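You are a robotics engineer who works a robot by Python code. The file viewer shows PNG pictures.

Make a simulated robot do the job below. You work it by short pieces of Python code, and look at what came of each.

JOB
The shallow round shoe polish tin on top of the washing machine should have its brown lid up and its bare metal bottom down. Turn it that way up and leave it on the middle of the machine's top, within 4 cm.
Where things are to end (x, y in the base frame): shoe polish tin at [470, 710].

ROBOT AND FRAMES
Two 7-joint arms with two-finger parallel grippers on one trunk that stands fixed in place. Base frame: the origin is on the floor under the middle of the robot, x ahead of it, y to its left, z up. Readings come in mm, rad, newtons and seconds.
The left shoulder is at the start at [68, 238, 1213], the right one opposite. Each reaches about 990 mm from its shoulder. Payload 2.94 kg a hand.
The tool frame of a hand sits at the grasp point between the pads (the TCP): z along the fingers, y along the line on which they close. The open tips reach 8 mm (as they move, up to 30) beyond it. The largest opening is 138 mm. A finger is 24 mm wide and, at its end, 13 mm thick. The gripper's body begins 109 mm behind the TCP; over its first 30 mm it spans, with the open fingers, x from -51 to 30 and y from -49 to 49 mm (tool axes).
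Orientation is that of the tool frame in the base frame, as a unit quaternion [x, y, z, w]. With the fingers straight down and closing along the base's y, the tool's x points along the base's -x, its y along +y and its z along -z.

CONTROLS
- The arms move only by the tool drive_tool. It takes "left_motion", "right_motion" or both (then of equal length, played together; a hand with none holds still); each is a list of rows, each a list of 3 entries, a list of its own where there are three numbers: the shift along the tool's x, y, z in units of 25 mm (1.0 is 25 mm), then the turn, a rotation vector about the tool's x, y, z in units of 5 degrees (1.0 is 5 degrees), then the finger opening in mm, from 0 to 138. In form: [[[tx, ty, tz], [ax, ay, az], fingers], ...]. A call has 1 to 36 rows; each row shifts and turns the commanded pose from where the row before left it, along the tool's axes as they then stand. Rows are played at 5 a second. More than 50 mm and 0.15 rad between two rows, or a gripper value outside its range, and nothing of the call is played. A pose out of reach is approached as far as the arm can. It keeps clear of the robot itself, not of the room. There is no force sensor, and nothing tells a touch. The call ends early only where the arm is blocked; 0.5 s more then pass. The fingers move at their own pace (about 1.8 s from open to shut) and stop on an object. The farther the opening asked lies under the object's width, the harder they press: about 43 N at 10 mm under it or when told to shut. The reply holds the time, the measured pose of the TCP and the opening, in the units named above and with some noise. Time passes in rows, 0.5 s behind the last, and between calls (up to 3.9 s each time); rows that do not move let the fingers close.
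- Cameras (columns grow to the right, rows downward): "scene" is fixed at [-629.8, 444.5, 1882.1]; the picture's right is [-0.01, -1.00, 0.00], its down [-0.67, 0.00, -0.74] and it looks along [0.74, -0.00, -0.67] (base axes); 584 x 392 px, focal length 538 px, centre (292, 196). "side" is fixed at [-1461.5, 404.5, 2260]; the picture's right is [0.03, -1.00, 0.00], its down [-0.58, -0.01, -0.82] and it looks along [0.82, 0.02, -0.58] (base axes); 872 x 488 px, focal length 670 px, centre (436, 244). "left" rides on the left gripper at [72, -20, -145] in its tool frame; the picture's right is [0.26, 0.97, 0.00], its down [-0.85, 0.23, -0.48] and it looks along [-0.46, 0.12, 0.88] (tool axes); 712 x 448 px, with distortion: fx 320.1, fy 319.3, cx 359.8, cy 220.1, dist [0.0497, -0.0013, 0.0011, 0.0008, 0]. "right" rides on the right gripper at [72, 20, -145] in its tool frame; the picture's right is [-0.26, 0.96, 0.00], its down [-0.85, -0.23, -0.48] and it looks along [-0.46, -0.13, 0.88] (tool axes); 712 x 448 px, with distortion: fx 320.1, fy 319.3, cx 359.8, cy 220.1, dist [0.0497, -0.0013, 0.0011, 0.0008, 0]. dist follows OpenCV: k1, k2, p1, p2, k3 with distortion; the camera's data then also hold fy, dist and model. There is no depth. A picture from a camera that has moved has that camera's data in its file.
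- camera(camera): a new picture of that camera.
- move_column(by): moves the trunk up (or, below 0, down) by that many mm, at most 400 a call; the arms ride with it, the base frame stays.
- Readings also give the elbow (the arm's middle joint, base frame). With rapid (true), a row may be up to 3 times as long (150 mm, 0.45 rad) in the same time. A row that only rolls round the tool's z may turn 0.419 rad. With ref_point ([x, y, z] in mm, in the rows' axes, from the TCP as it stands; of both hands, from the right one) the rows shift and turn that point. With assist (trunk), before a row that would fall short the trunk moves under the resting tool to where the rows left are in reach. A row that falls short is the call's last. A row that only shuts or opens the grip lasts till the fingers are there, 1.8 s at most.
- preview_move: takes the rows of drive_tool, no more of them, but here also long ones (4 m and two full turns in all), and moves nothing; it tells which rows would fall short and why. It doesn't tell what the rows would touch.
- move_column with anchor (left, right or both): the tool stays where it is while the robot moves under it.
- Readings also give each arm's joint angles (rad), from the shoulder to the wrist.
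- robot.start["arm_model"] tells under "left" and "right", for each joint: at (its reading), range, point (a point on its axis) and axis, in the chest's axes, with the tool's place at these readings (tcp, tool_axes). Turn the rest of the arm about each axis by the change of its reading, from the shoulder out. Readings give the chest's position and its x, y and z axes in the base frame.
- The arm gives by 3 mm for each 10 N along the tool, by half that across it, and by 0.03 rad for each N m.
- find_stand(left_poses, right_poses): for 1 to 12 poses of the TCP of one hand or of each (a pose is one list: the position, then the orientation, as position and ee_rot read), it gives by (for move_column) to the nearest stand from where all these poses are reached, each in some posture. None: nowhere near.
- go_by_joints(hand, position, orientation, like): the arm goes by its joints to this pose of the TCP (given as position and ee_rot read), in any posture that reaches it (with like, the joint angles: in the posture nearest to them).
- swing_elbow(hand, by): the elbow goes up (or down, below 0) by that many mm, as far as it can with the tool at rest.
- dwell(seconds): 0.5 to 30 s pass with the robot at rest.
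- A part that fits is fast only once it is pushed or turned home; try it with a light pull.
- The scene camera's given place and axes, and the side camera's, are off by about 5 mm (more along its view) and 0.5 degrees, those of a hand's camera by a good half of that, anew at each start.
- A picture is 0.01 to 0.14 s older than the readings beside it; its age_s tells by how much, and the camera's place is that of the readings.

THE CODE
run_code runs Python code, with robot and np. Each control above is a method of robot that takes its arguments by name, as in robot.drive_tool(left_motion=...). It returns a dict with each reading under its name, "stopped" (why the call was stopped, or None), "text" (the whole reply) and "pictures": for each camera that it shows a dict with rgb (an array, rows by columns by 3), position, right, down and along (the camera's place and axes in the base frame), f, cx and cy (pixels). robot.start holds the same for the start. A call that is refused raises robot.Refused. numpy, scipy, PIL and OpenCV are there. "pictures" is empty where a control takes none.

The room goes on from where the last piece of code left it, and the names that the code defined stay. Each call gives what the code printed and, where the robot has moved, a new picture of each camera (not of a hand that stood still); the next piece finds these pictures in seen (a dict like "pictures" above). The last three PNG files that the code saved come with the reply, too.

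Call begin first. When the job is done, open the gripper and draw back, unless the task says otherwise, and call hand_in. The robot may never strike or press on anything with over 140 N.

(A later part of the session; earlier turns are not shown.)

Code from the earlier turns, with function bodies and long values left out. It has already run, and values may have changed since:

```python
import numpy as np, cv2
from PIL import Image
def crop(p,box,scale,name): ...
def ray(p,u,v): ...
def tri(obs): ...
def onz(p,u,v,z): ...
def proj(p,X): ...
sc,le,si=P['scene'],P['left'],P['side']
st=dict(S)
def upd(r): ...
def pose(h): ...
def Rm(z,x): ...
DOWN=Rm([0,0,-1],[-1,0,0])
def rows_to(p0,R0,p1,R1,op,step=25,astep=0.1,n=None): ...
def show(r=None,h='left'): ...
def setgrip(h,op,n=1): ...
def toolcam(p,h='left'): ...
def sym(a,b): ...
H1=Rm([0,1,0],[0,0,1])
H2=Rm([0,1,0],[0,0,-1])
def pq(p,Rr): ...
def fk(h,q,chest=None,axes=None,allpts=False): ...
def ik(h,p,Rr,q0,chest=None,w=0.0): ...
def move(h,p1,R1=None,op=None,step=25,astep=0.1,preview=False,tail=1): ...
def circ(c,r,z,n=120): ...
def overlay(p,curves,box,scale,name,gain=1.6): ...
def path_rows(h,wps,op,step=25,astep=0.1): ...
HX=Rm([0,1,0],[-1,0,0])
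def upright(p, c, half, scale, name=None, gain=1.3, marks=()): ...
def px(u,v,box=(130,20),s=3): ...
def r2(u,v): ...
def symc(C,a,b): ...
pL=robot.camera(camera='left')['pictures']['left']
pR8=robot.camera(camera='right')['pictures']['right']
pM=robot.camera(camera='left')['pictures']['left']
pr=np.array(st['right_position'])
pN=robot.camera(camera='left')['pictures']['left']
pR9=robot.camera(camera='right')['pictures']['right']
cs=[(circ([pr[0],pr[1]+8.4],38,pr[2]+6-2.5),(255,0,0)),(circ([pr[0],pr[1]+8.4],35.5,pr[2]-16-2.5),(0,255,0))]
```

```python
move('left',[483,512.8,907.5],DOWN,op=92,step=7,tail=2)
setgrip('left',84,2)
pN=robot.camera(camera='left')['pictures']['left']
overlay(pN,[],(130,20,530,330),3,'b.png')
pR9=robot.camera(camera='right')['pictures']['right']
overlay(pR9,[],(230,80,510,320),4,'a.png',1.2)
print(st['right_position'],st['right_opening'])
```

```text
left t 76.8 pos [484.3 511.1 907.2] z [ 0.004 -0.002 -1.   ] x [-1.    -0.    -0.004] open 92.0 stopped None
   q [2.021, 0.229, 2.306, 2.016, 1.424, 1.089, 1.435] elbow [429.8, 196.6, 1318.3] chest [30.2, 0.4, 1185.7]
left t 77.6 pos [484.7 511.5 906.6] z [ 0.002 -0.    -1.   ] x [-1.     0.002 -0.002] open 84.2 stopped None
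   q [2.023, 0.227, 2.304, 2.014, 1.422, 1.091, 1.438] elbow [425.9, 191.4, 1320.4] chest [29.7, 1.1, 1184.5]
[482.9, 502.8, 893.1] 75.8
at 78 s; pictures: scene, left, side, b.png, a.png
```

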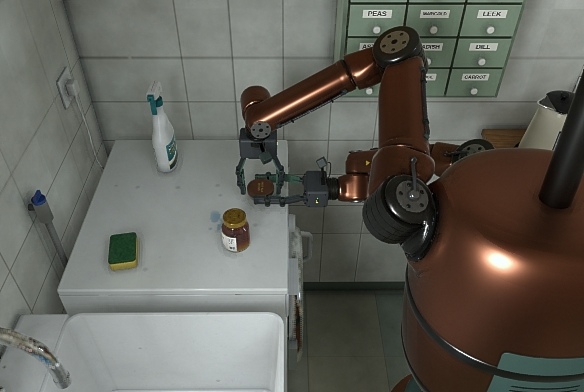

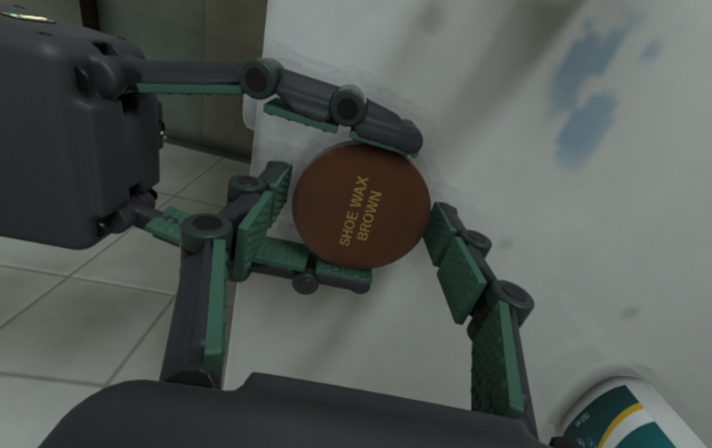

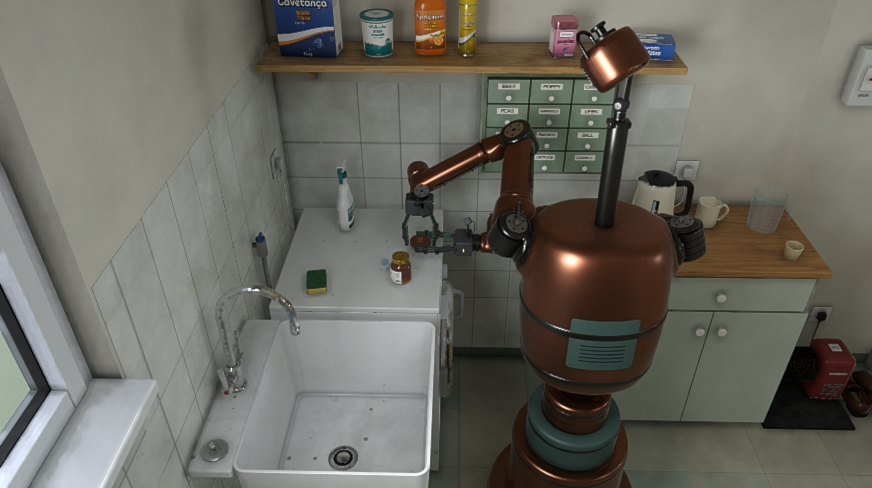

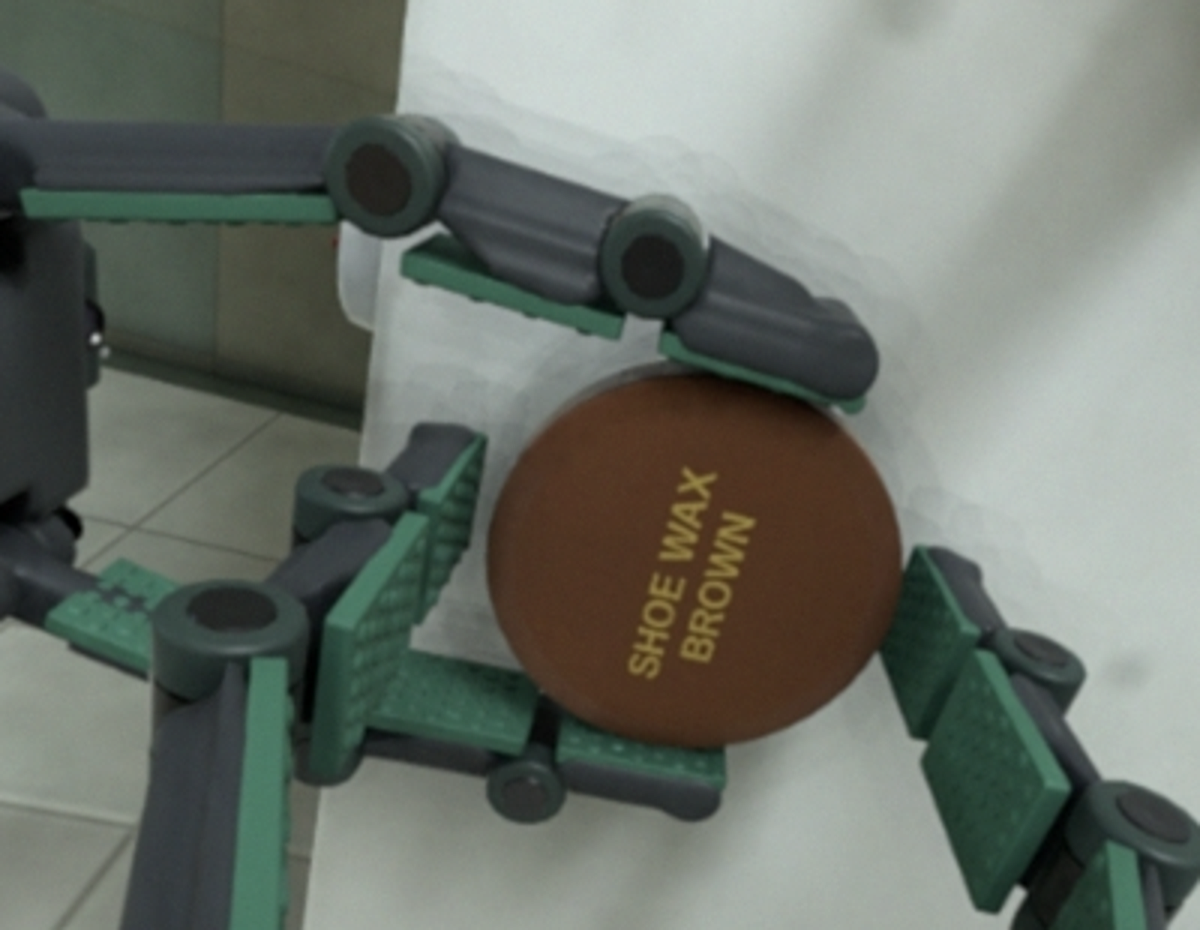

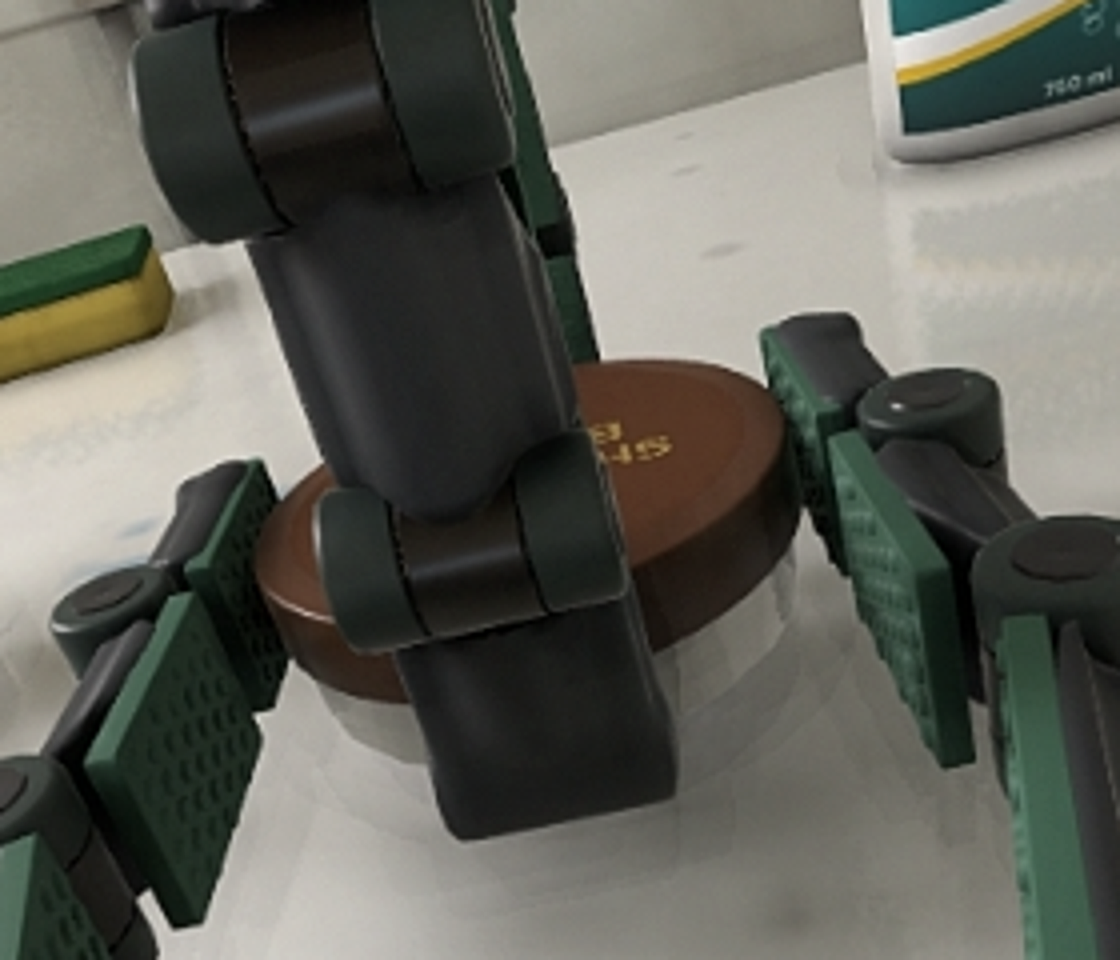

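```python
move('left',[483,512.8,910.5],DOWN,step=2,tail=2)
setgrip('left',55,2)
for i in range(3):
    r=upd(robot.dwell(seconds=0.8));print(st['time_s'],st['right_opening'],st['right_position'],st['left_opening'],st['left_position'])
assert 73.5<st['left_opening']<78
setgrip('right',98,3)
r=upd(robot.dwell(seconds=1.0));print(st['left_opening'],st['left_position'])
pN=robot.camera(camera='left')['pictures']['left']
overlay(pN,[],(130,20,530,330),3,'b.png')
```

```text
left t 78.6 pos [483.5 511.2 909.9] z [ 0.002 -0.    -1.   ] x [-1.     0.002 -0.002] open 84.2 stopped None
   q [2.028, 0.227, 2.299, 2.018, 1.415, 1.094, 1.438] elbow [424.5, 195.8, 1321.7] chest [29.9, 1.0, 1184.5]
left t 79.8 pos [483.7 511.  910.3] z [ 0.002 -0.    -1.   ] x [-1.     0.002 -0.002] open 74.6 stopped None
   q [2.028, 0.225, 2.299, 2.018, 1.415, 1.096, 1.44] elbow [427.6, 195.9, 1320.4] chest [29.8, 1.0, 1184.5]
80.6 75.8 [483.1, 502.4, 892.7] 74.6 [483.7, 511.0, 910.3]
81.4 75.8 [483.1, 502.4, 892.7] 74.6 [483.7, 511.0, 910.3]
82.2 75.8 [483.0, 502.4, 892.7] 74.6 [483.7, 511.0, 910.3]
right t 83.4 pos [482.4 503.  893.1] z [ 0.     1.    -0.002] x [-0.006  0.002  1.   ] open 97.7 stopped None
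   q [1.539, -0.351, -1.962, 0.424, -2.072, -0.698, 0.778] elbow [345.2, -9.0, 1085.3] chest [29.8, 1.0, 1184.5]
74.6 [483.8, 510.7, 909.6]
at 84 s; pictures: scene, right, left, side, b.png
```

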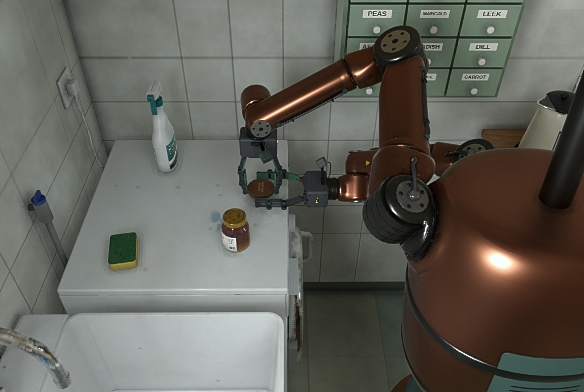

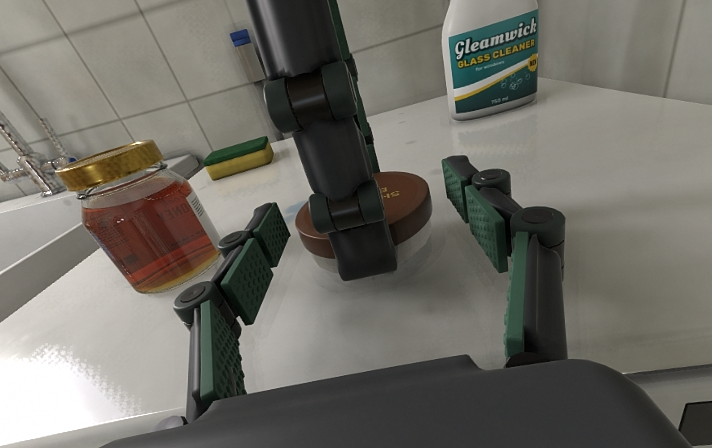

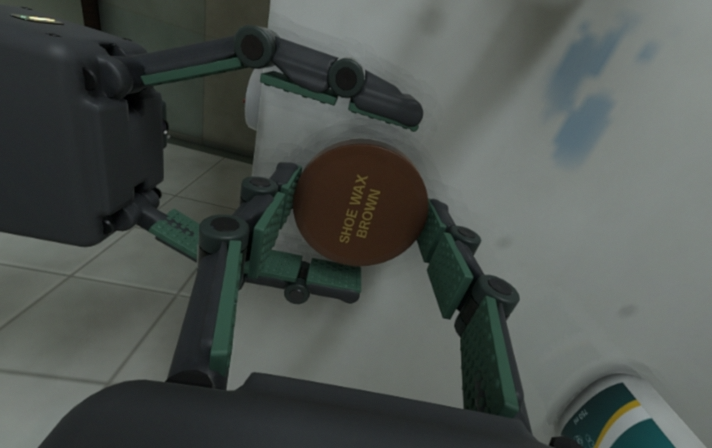

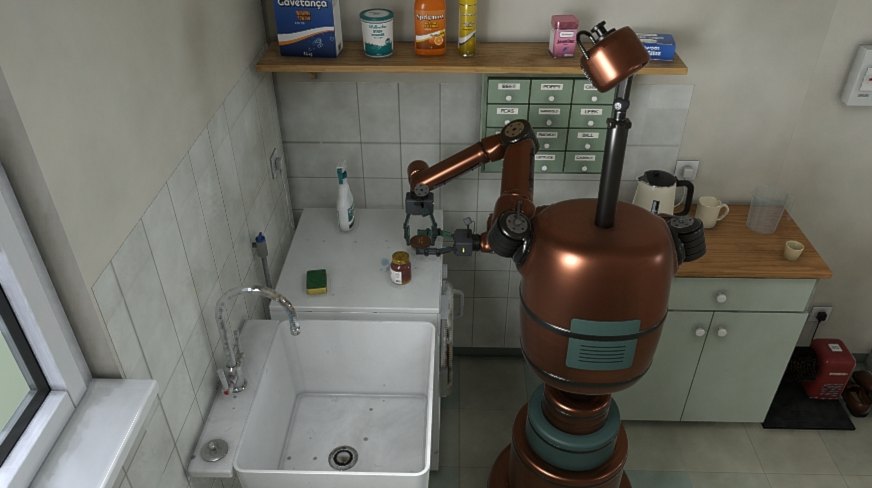

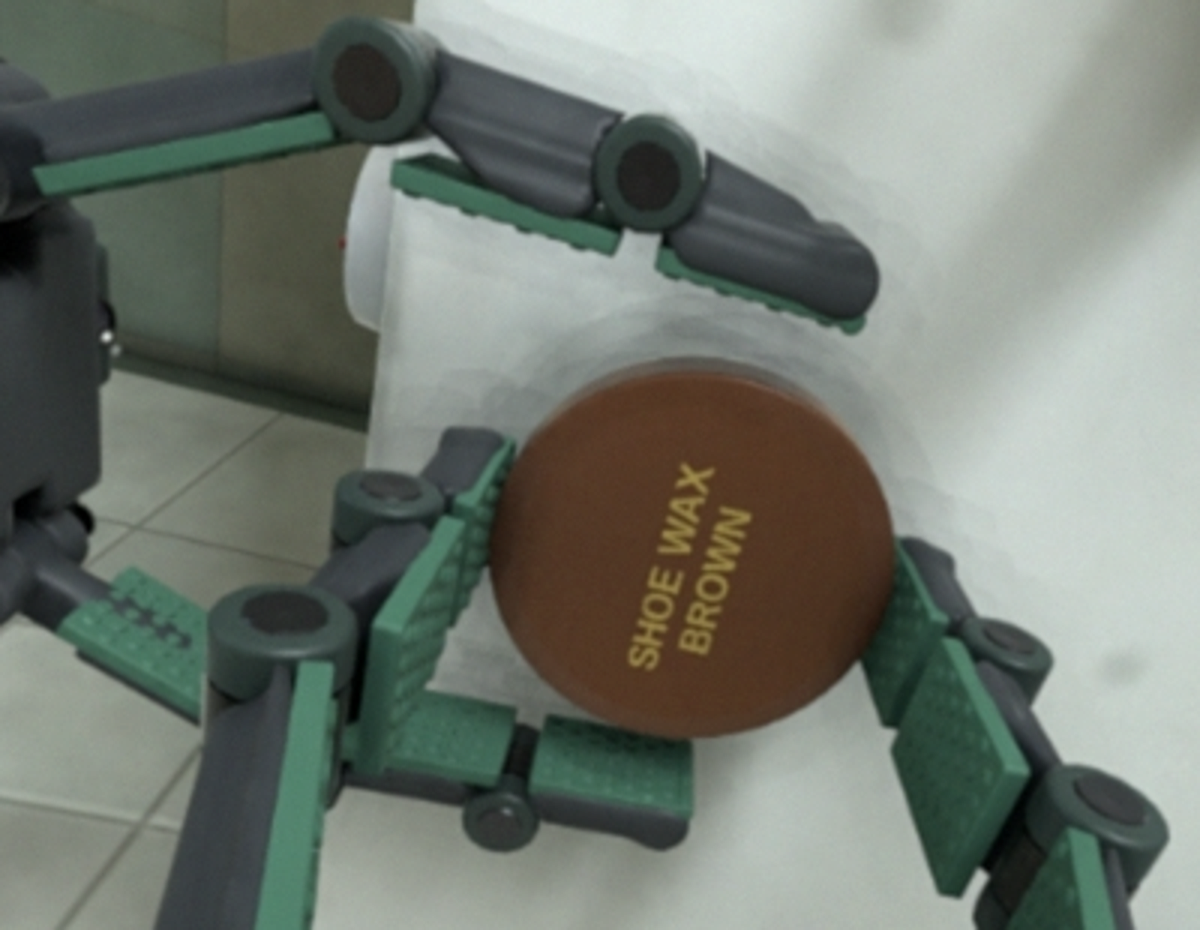

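```python
move('left',[483,590,910.5],DOWN,step=8,tail=0)
assert st['left_opening']>73
move('left',[470,711,910.5],DOWN,step=12,tail=0)
move('left',[470,711,891],DOWN,step=4,tail=2)
pR10=robot.camera(camera='right')['pictures']['right']
upright(pR10,[470,690,862],(60,35),10,'a.png')
pO=robot.camera(camera='left')['pictures']['left']
overlay(pO,[],(200,90,520,330),4,'b.png')
```

```text
left t 87.0 pos [481.9 587.2 910.5] z [ 0.002 -0.002 -1.   ] x [-1.     0.002 -0.002] open 74.6 stopped None
   q [1.936, 0.382, 2.232, 1.85, 1.375, 1.145, 1.415] elbow [435.4, 260.6, 1306.5] chest [29.9, 1.0, 1184.5]
left t 89.8 pos [469.  710.9 910.9] z [ 0.002 -0.002 -1.   ] x [-1.     0.002 -0.002] open 74.6 stopped None
   q [1.773, 0.648, 2.169, 1.508, 1.332, 1.244, 1.429] elbow [418.2, 371.3, 1273.9] chest [30.0, 1.2, 1184.5]
left t 91.7 pos [470.  710.3 890.3] z [ 0.002 -0.002 -1.   ] x [-1.     0.002 -0.002] open 74.6 stopped None
   q [1.759, 0.656, 2.217, 1.503, 1.333, 1.201, 1.431] elbow [417.3, 375.9, 1267.5] chest [29.9, 1.5, 1184.7]
at 92 s; pictures: scene, left, side, a.png, b.png
```

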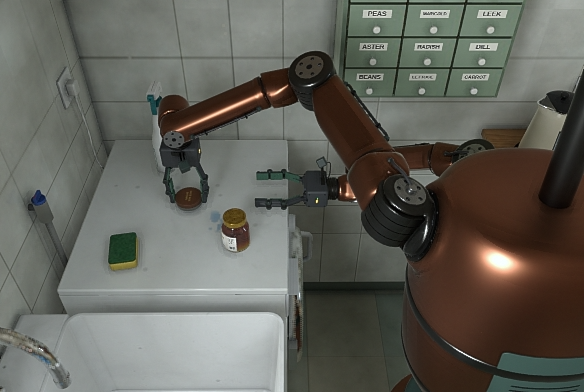

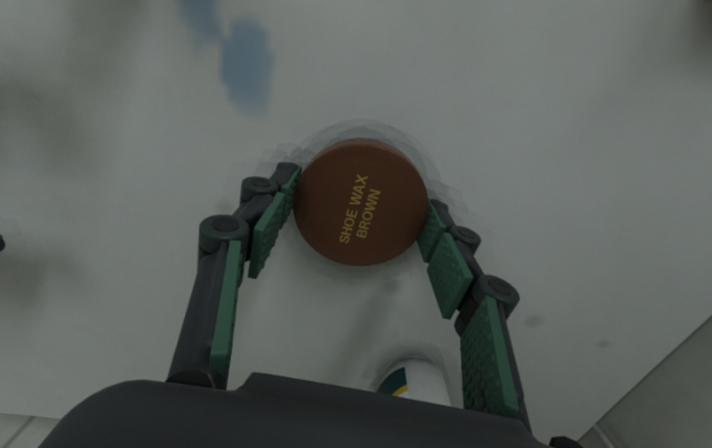

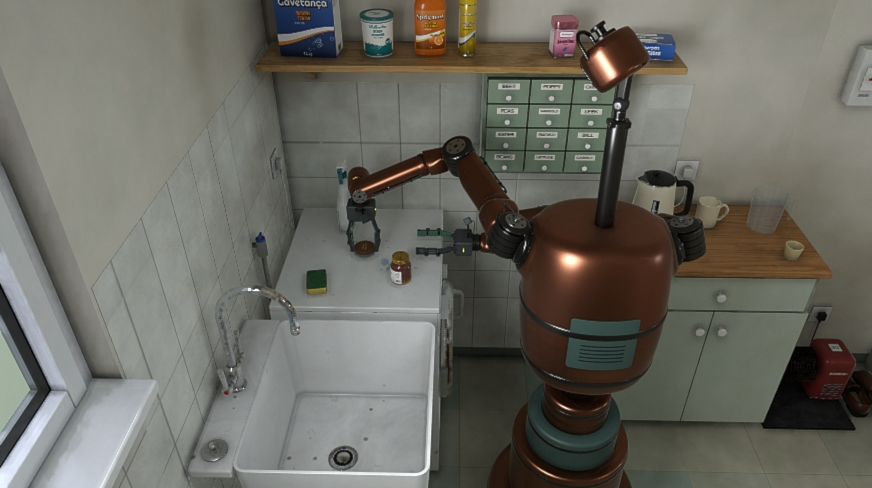

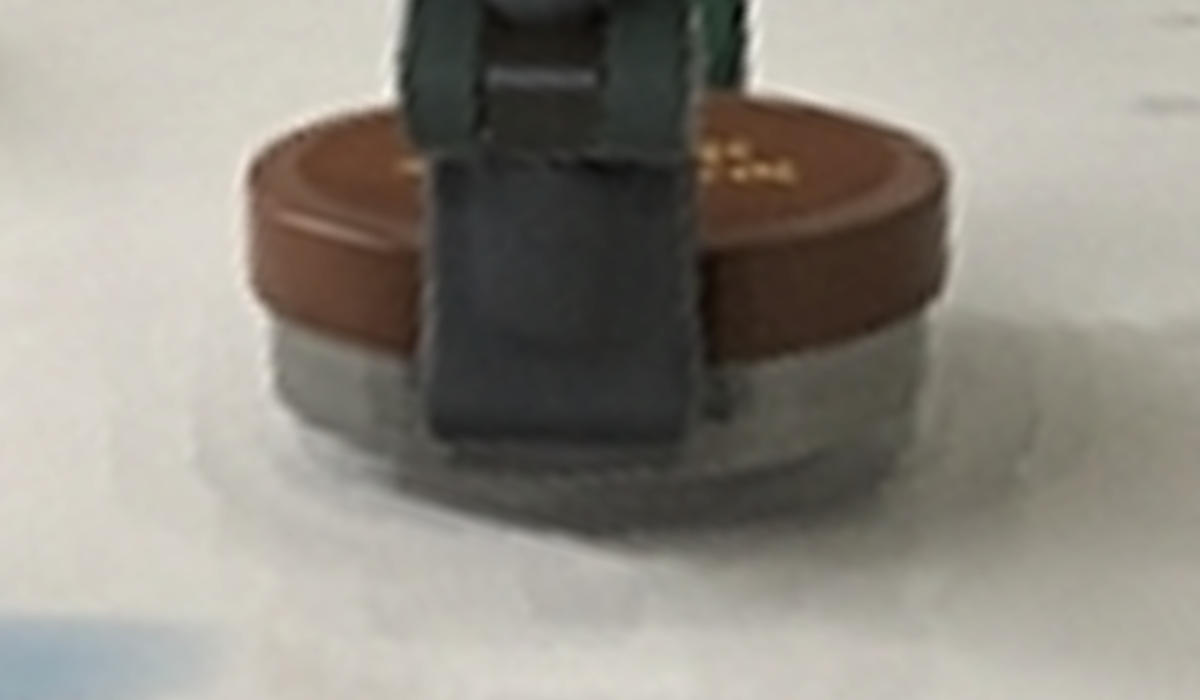

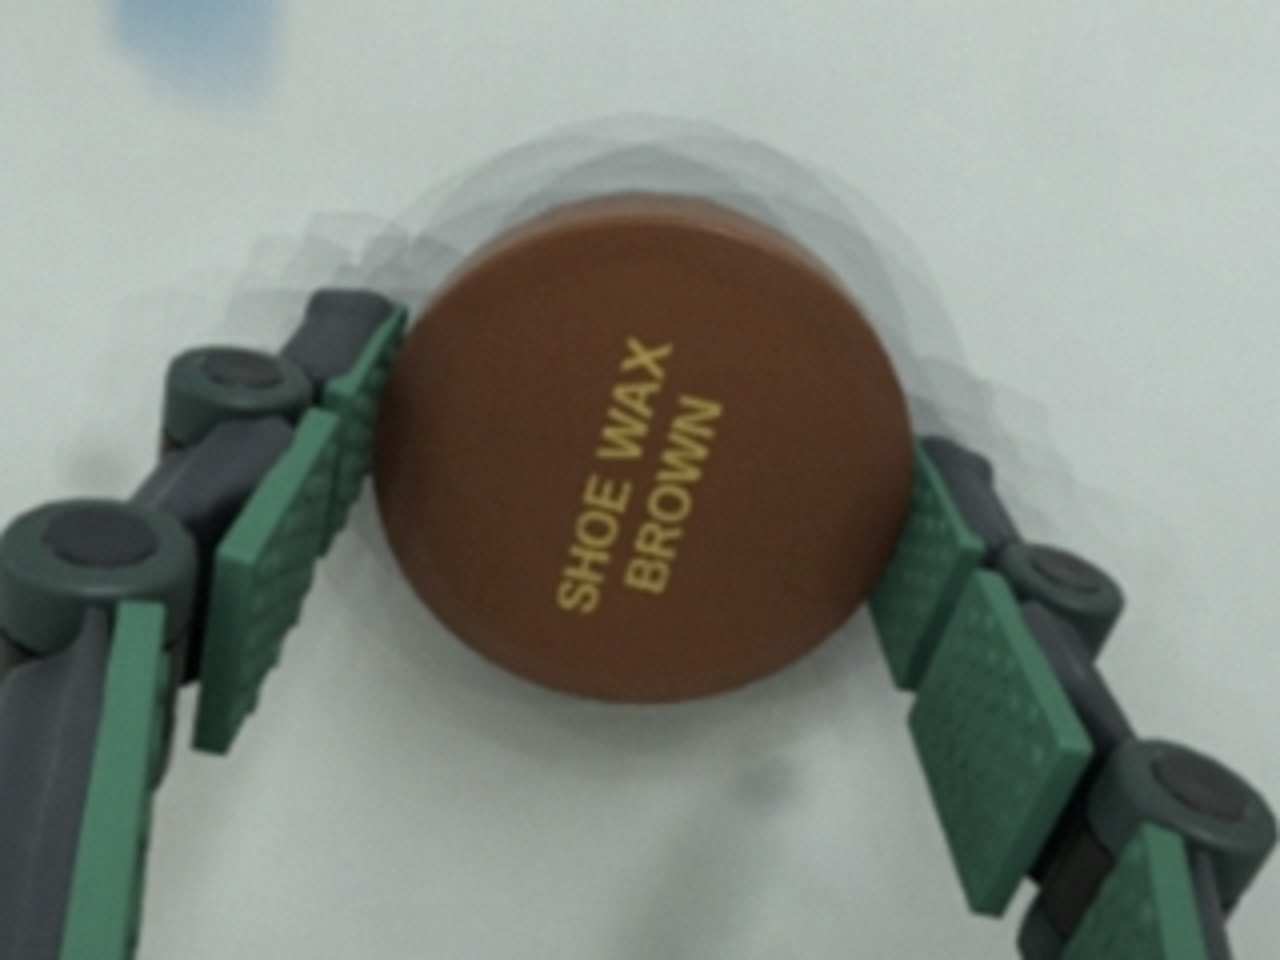

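```python
ims=[]
for z in (886,884,882.5,881):
    move('left',[470,711,z],DOWN,step=2,tail=2)
    p_=robot.camera(camera='right')['pictures']['right'];ims.append(upright(p_,[470,690,858],(50,22),7))
    if st['left_position'][2]-z>1.8: break
Image.fromarray(np.vstack(ims)).save('a.png')
```

```text
left t 92.9 pos [468.9 708.7 885.4] z [ 0.002 -0.002 -1.   ] x [-1.     0.002 -0.002] open 74.6 stopped None
   q [1.752, 0.653, 2.225, 1.508, 1.342, 1.192, 1.428] elbow [418.5, 375.5, 1265.3] chest [29.9, 1.4, 1184.7]
left t 93.6 pos [469.3 708.5 885.1] z [ 0.  0. -1.] x [-1.     0.002  0.   ] open 74.6 stopped None
   q [1.751, 0.653, 2.224, 1.504, 1.34, 1.192, 1.429] elbow [420.8, 375.7, 1265.3] chest [29.7, 1.2, 1184.8]
left t 94.3 pos [469.3 708.4 885.1] z [-0.002  0.    -1.   ] x [-1.     0.004  0.002] open 74.6 stopped None
   q [1.751, 0.651, 2.224, 1.506, 1.342, 1.19, 1.429] elbow [419.3, 373.9, 1263.3] chest [29.7, 1.0, 1184.8]
at 94 s; pictures: scene, left, side, a.png
```

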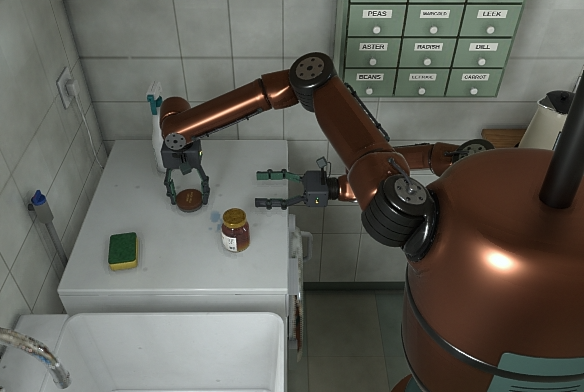

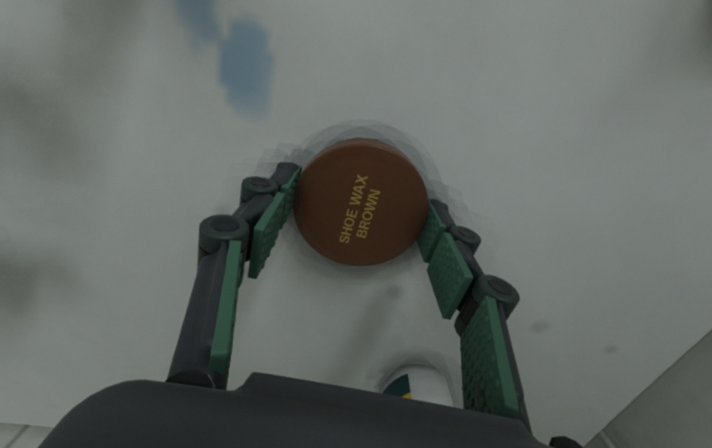

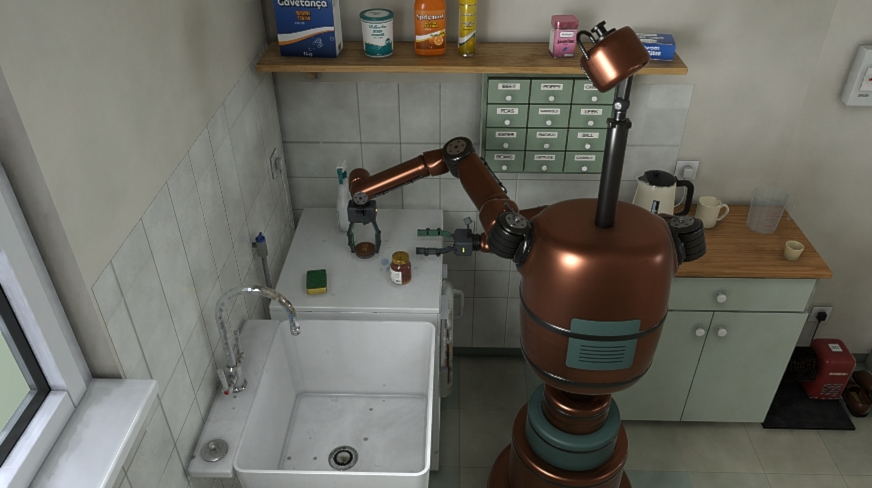

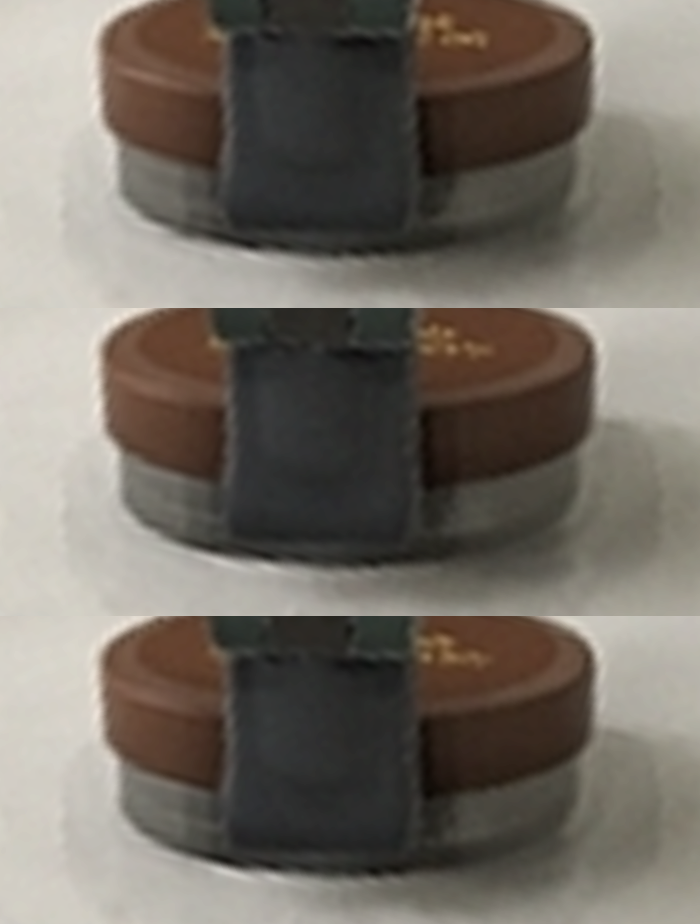

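```python
move('left',[470,711,884.5],DOWN,step=2,tail=1)
setgrip('left',100,3)
move('left',[470,711,930],DOWN,step=8,tail=0)
move('left',[450,700,1040],DOWN,step=18,tail=1)
pP=robot.camera(camera='left')['pictures']['left']
overlay(pP,[(circ([473,710],37.5,872),(255,255,0))],(260,70,460,230),5,'b.png')
pR11=robot.camera(camera='right')['pictures']['right']
upright(pR11,[470,690,862],(60,35),10,'a.png')
```

```text
left t 94.8 pos [469.  708.3 885.2] z [-0.    -0.002 -1.   ] x [-1.     0.004 -0.   ] open 74.6 stopped None
   q [1.752, 0.651, 2.224, 1.508, 1.342, 1.192, 1.428] elbow [419.3, 373.9, 1263.3] chest [29.9, 1.4, 1184.7]
left t 96.0 pos [468.7 708.9 885.1] z [ 0.    -0.004 -1.   ] x [-1.    -0.002  0.   ] open 99.7 stopped None
   q [1.751, 0.654, 2.224, 1.504, 1.34, 1.194, 1.428] elbow [418.7, 372.8, 1264.4] chest [29.8, 1.3, 1184.7]
left t 97.7 pos [470.4 709.8 931.6] z [ 0.    -0.004 -1.   ] x [-1.  0. -0.] open 99.7 stopped None
   q [1.829, 0.654, 2.136, 1.518, 1.285, 1.262, 1.438] elbow [417.2, 367.0, 1286.5] chest [29.7, 1.0, 1180.3]
left t 99.8 pos [ 448.1  699.5 1039.4] z [ 0.002  0.    -1.   ] x [-1.     0.    -0.002] open 99.7 stopped None
   q [2.005, 0.641, 1.96, 1.578, 1.154, 1.384, 1.424] elbow [402.0, 343.5, 1348.5] chest [32.6, 2.5, 1176.5]
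at 100 s; pictures: scene, right, left, side, b.png, a.png
```

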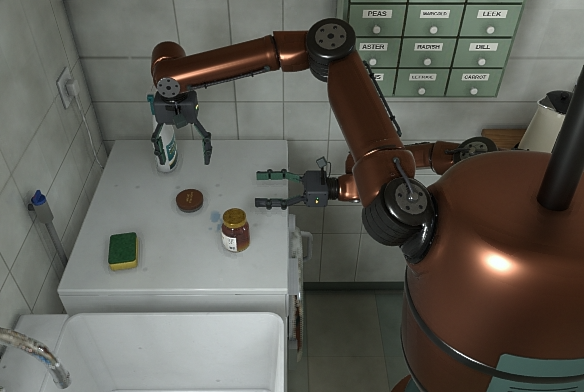

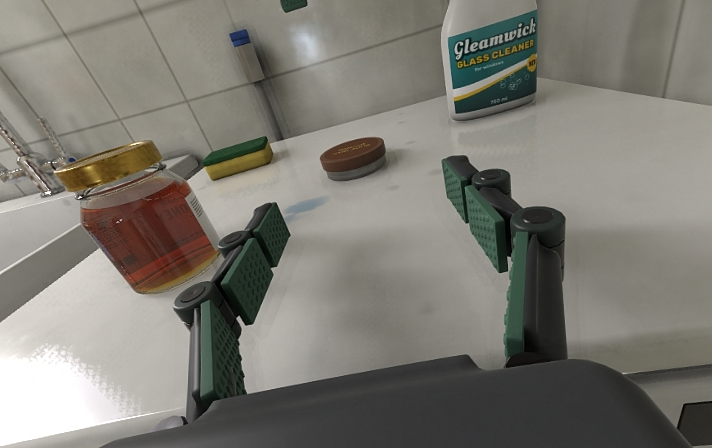

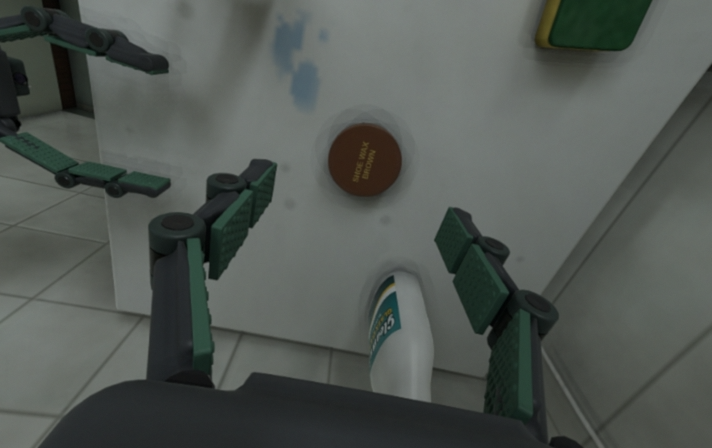

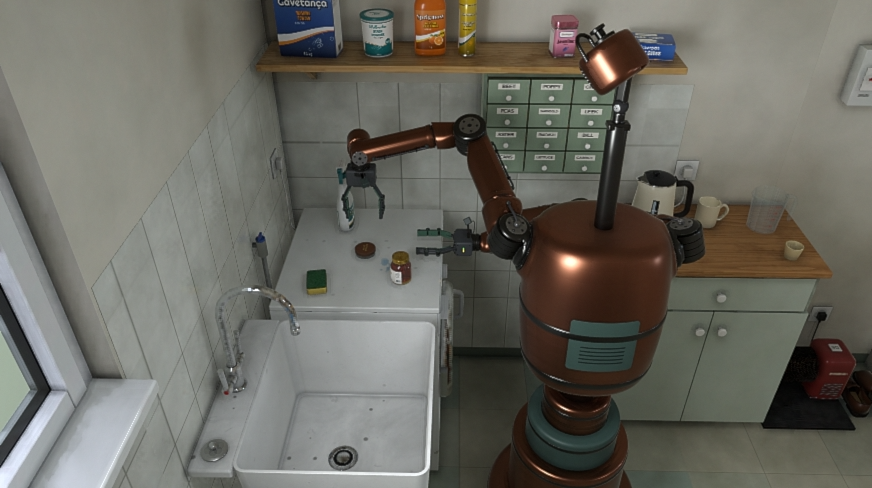

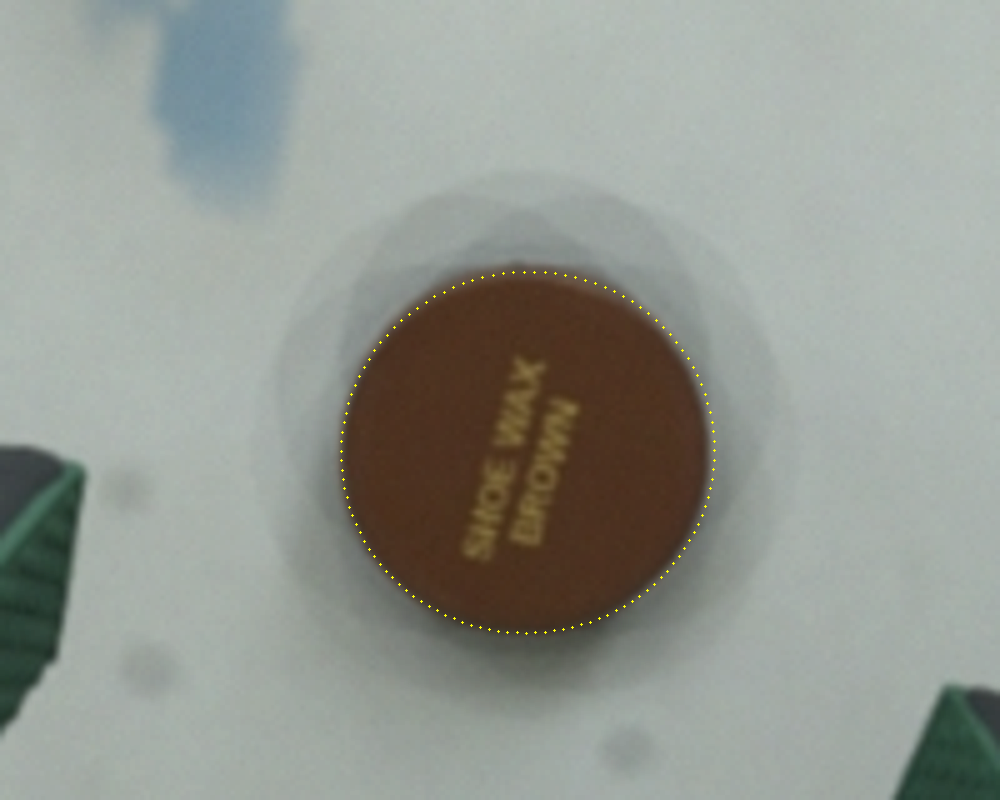

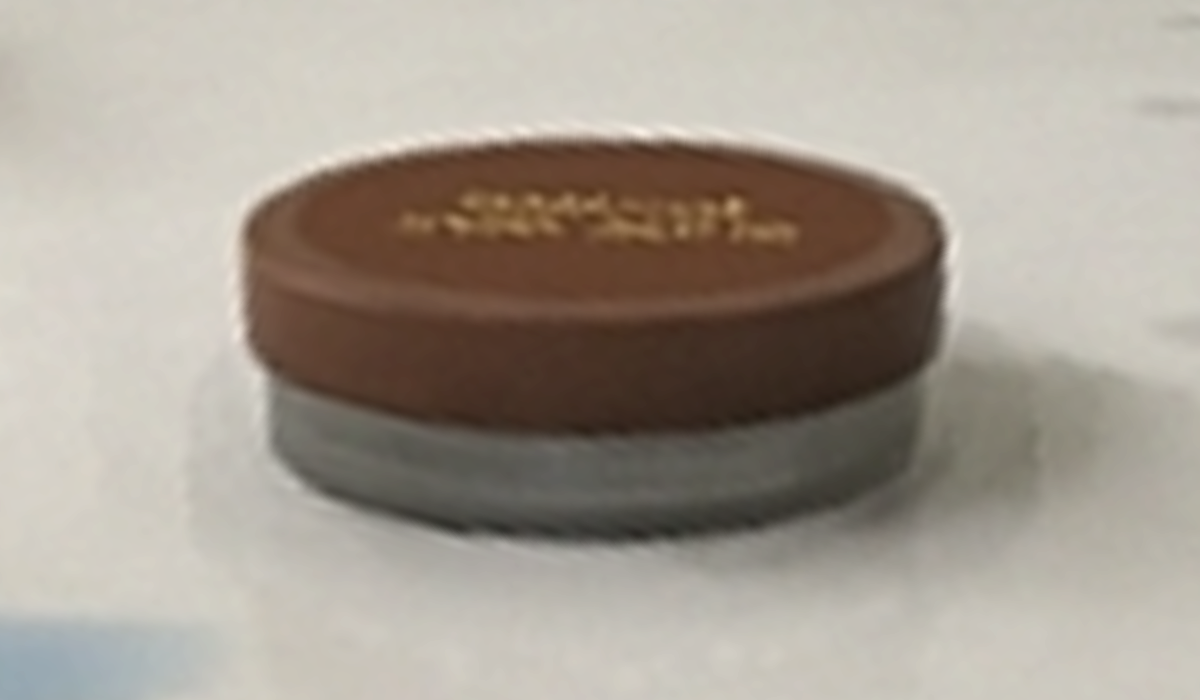

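```python
move('left',[300,660,1160],DOWN,op=138,step=20)
move('right',[470,440,920],H1,step=12,tail=0)
move('right',[460,375,965],H1,op=138,step=12)
r=upd(robot.dwell(seconds=2))
pS=robot.camera(camera='scene')['pictures']['scene'];pT=robot.camera(camera='side')['pictures']['side']
A=np.hstack([sc['rgb'][70:330,50:330],pS['rgb'][70:330,50:330]])
Image.fromarray(A).resize((1400,650),Image.BICUBIC).save('a.png')
B=np.vstack([si['rgb'][0:300,250:850],pT['rgb'][0:300,250:850]])
Image.fromarray(B).resize((1080,1080),Image.BICUBIC).save('b.png')
```

```text
left t 102.4 pos [ 298.8  657.2 1158.3] z [ 0.002 -0.002 -1.   ] x [-1.    -0.    -0.002] open 137.7 stopped None
   q [2.269, 0.595, 1.639, 1.894, 0.923, 1.443, 1.141] elbow [359.4, 304.8, 1446.2] chest [32.3, 1.8, 1180.6]
right t 104.1 pos [470.1 440.7 919.1] z [ 0.001  1.    -0.003] x [-0.007  0.003  1.   ] open 97.7 stopped None
   q [1.574, -0.04, -1.827, 0.944, -1.953, -0.586, 0.461] elbow [413.9, -97.4, 1118.3] chest [32.1, 1.5, 1180.7]
right t 106.1 pos [459.8 376.3 964.6] z [-0.001  1.    -0.003] x [-0.005  0.003  1.   ] open 137.7 stopped None
   q [1.587, 0.202, -1.763, 1.292, -1.869, -0.513, 0.29] elbow [440.8, -176.2, 1147.0] chest [32.1, 1.4, 1180.6]
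at 108 s; pictures: scene, right, left, side, a.png, b.png
```

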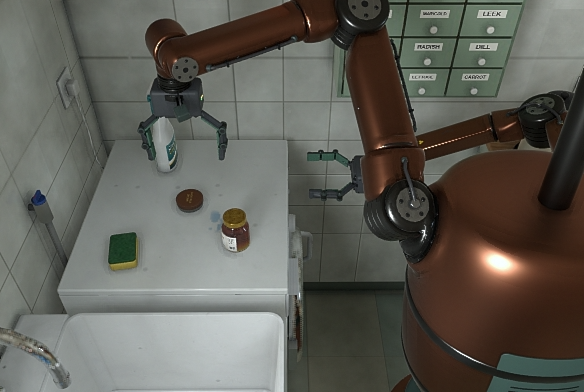

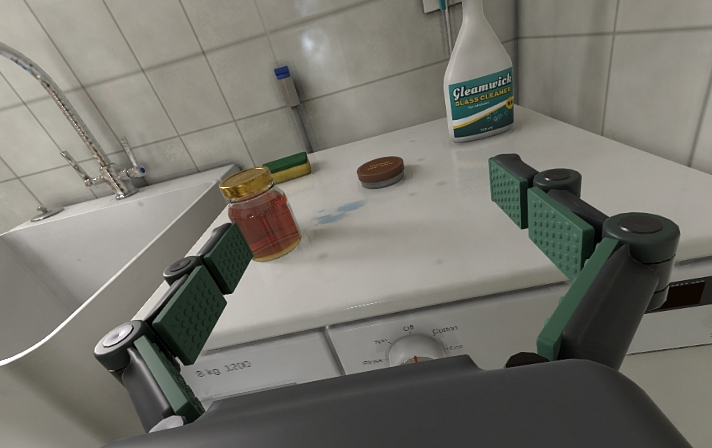

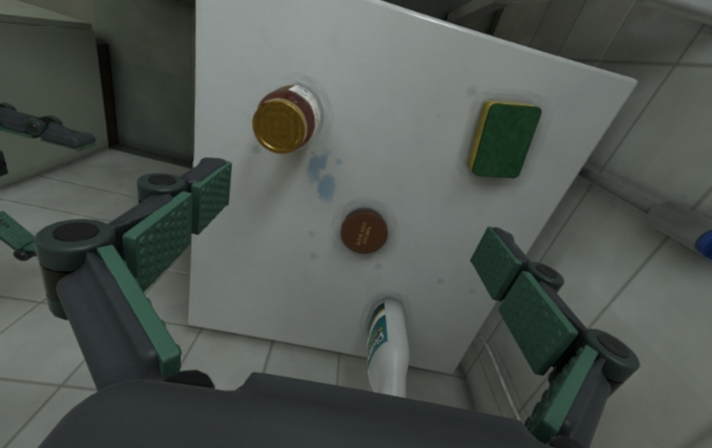

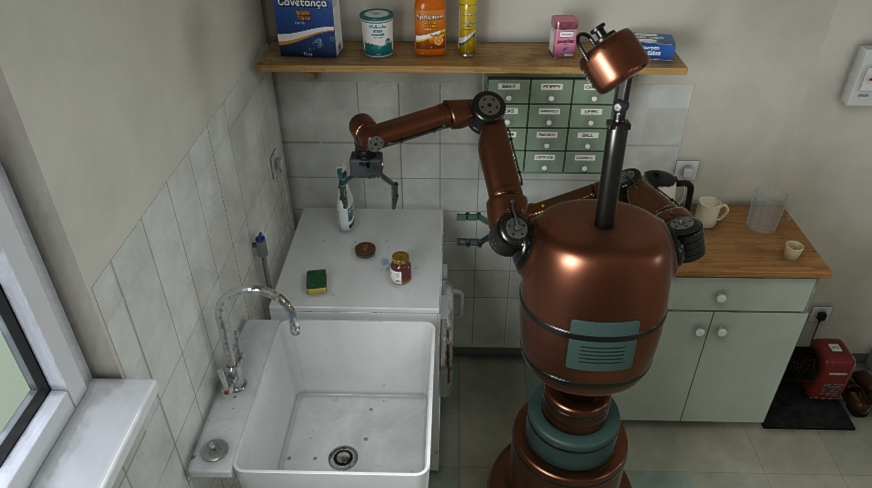

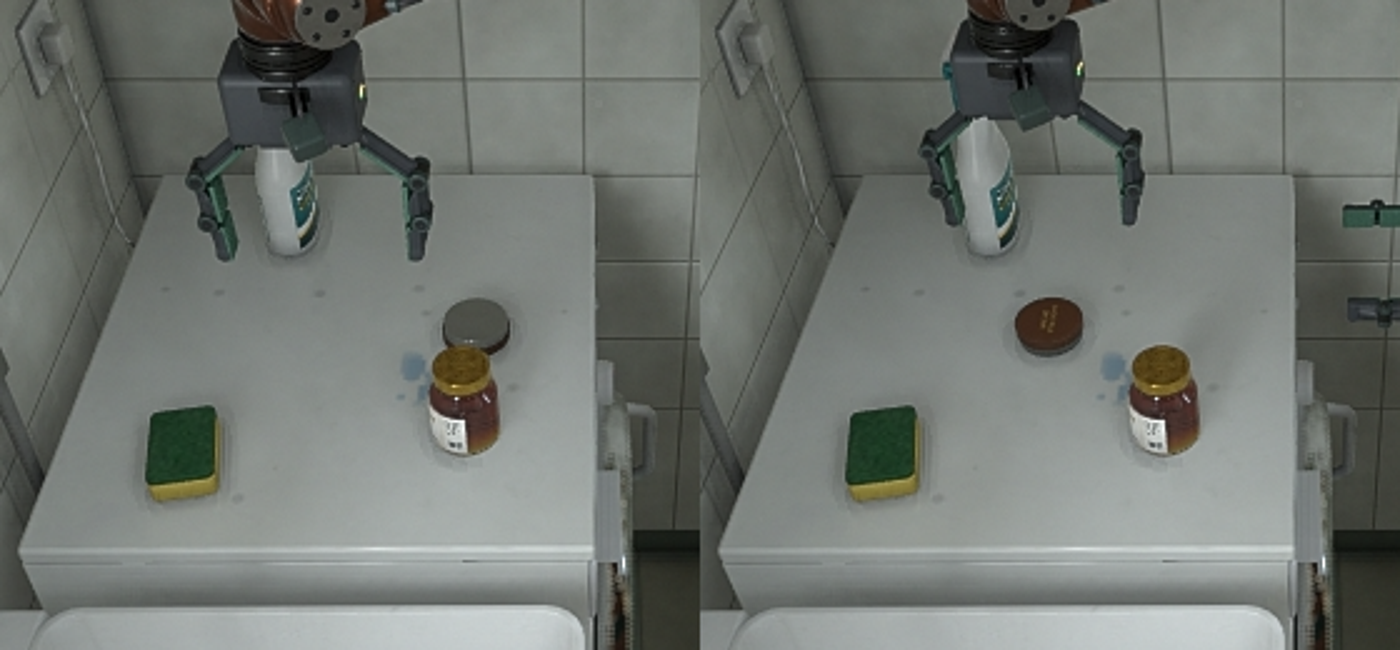

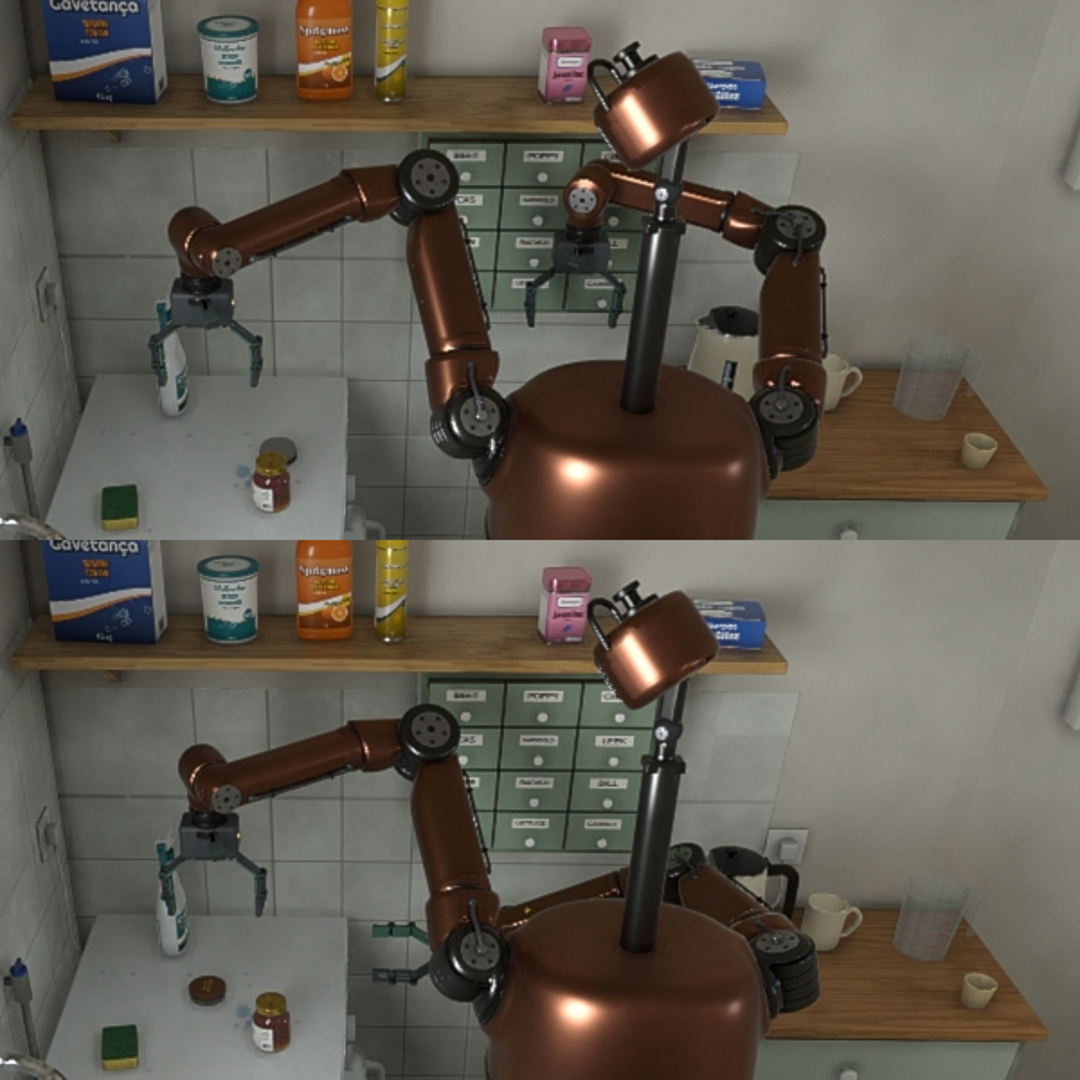

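Request:
hand_in()

```text
Handed in.
```

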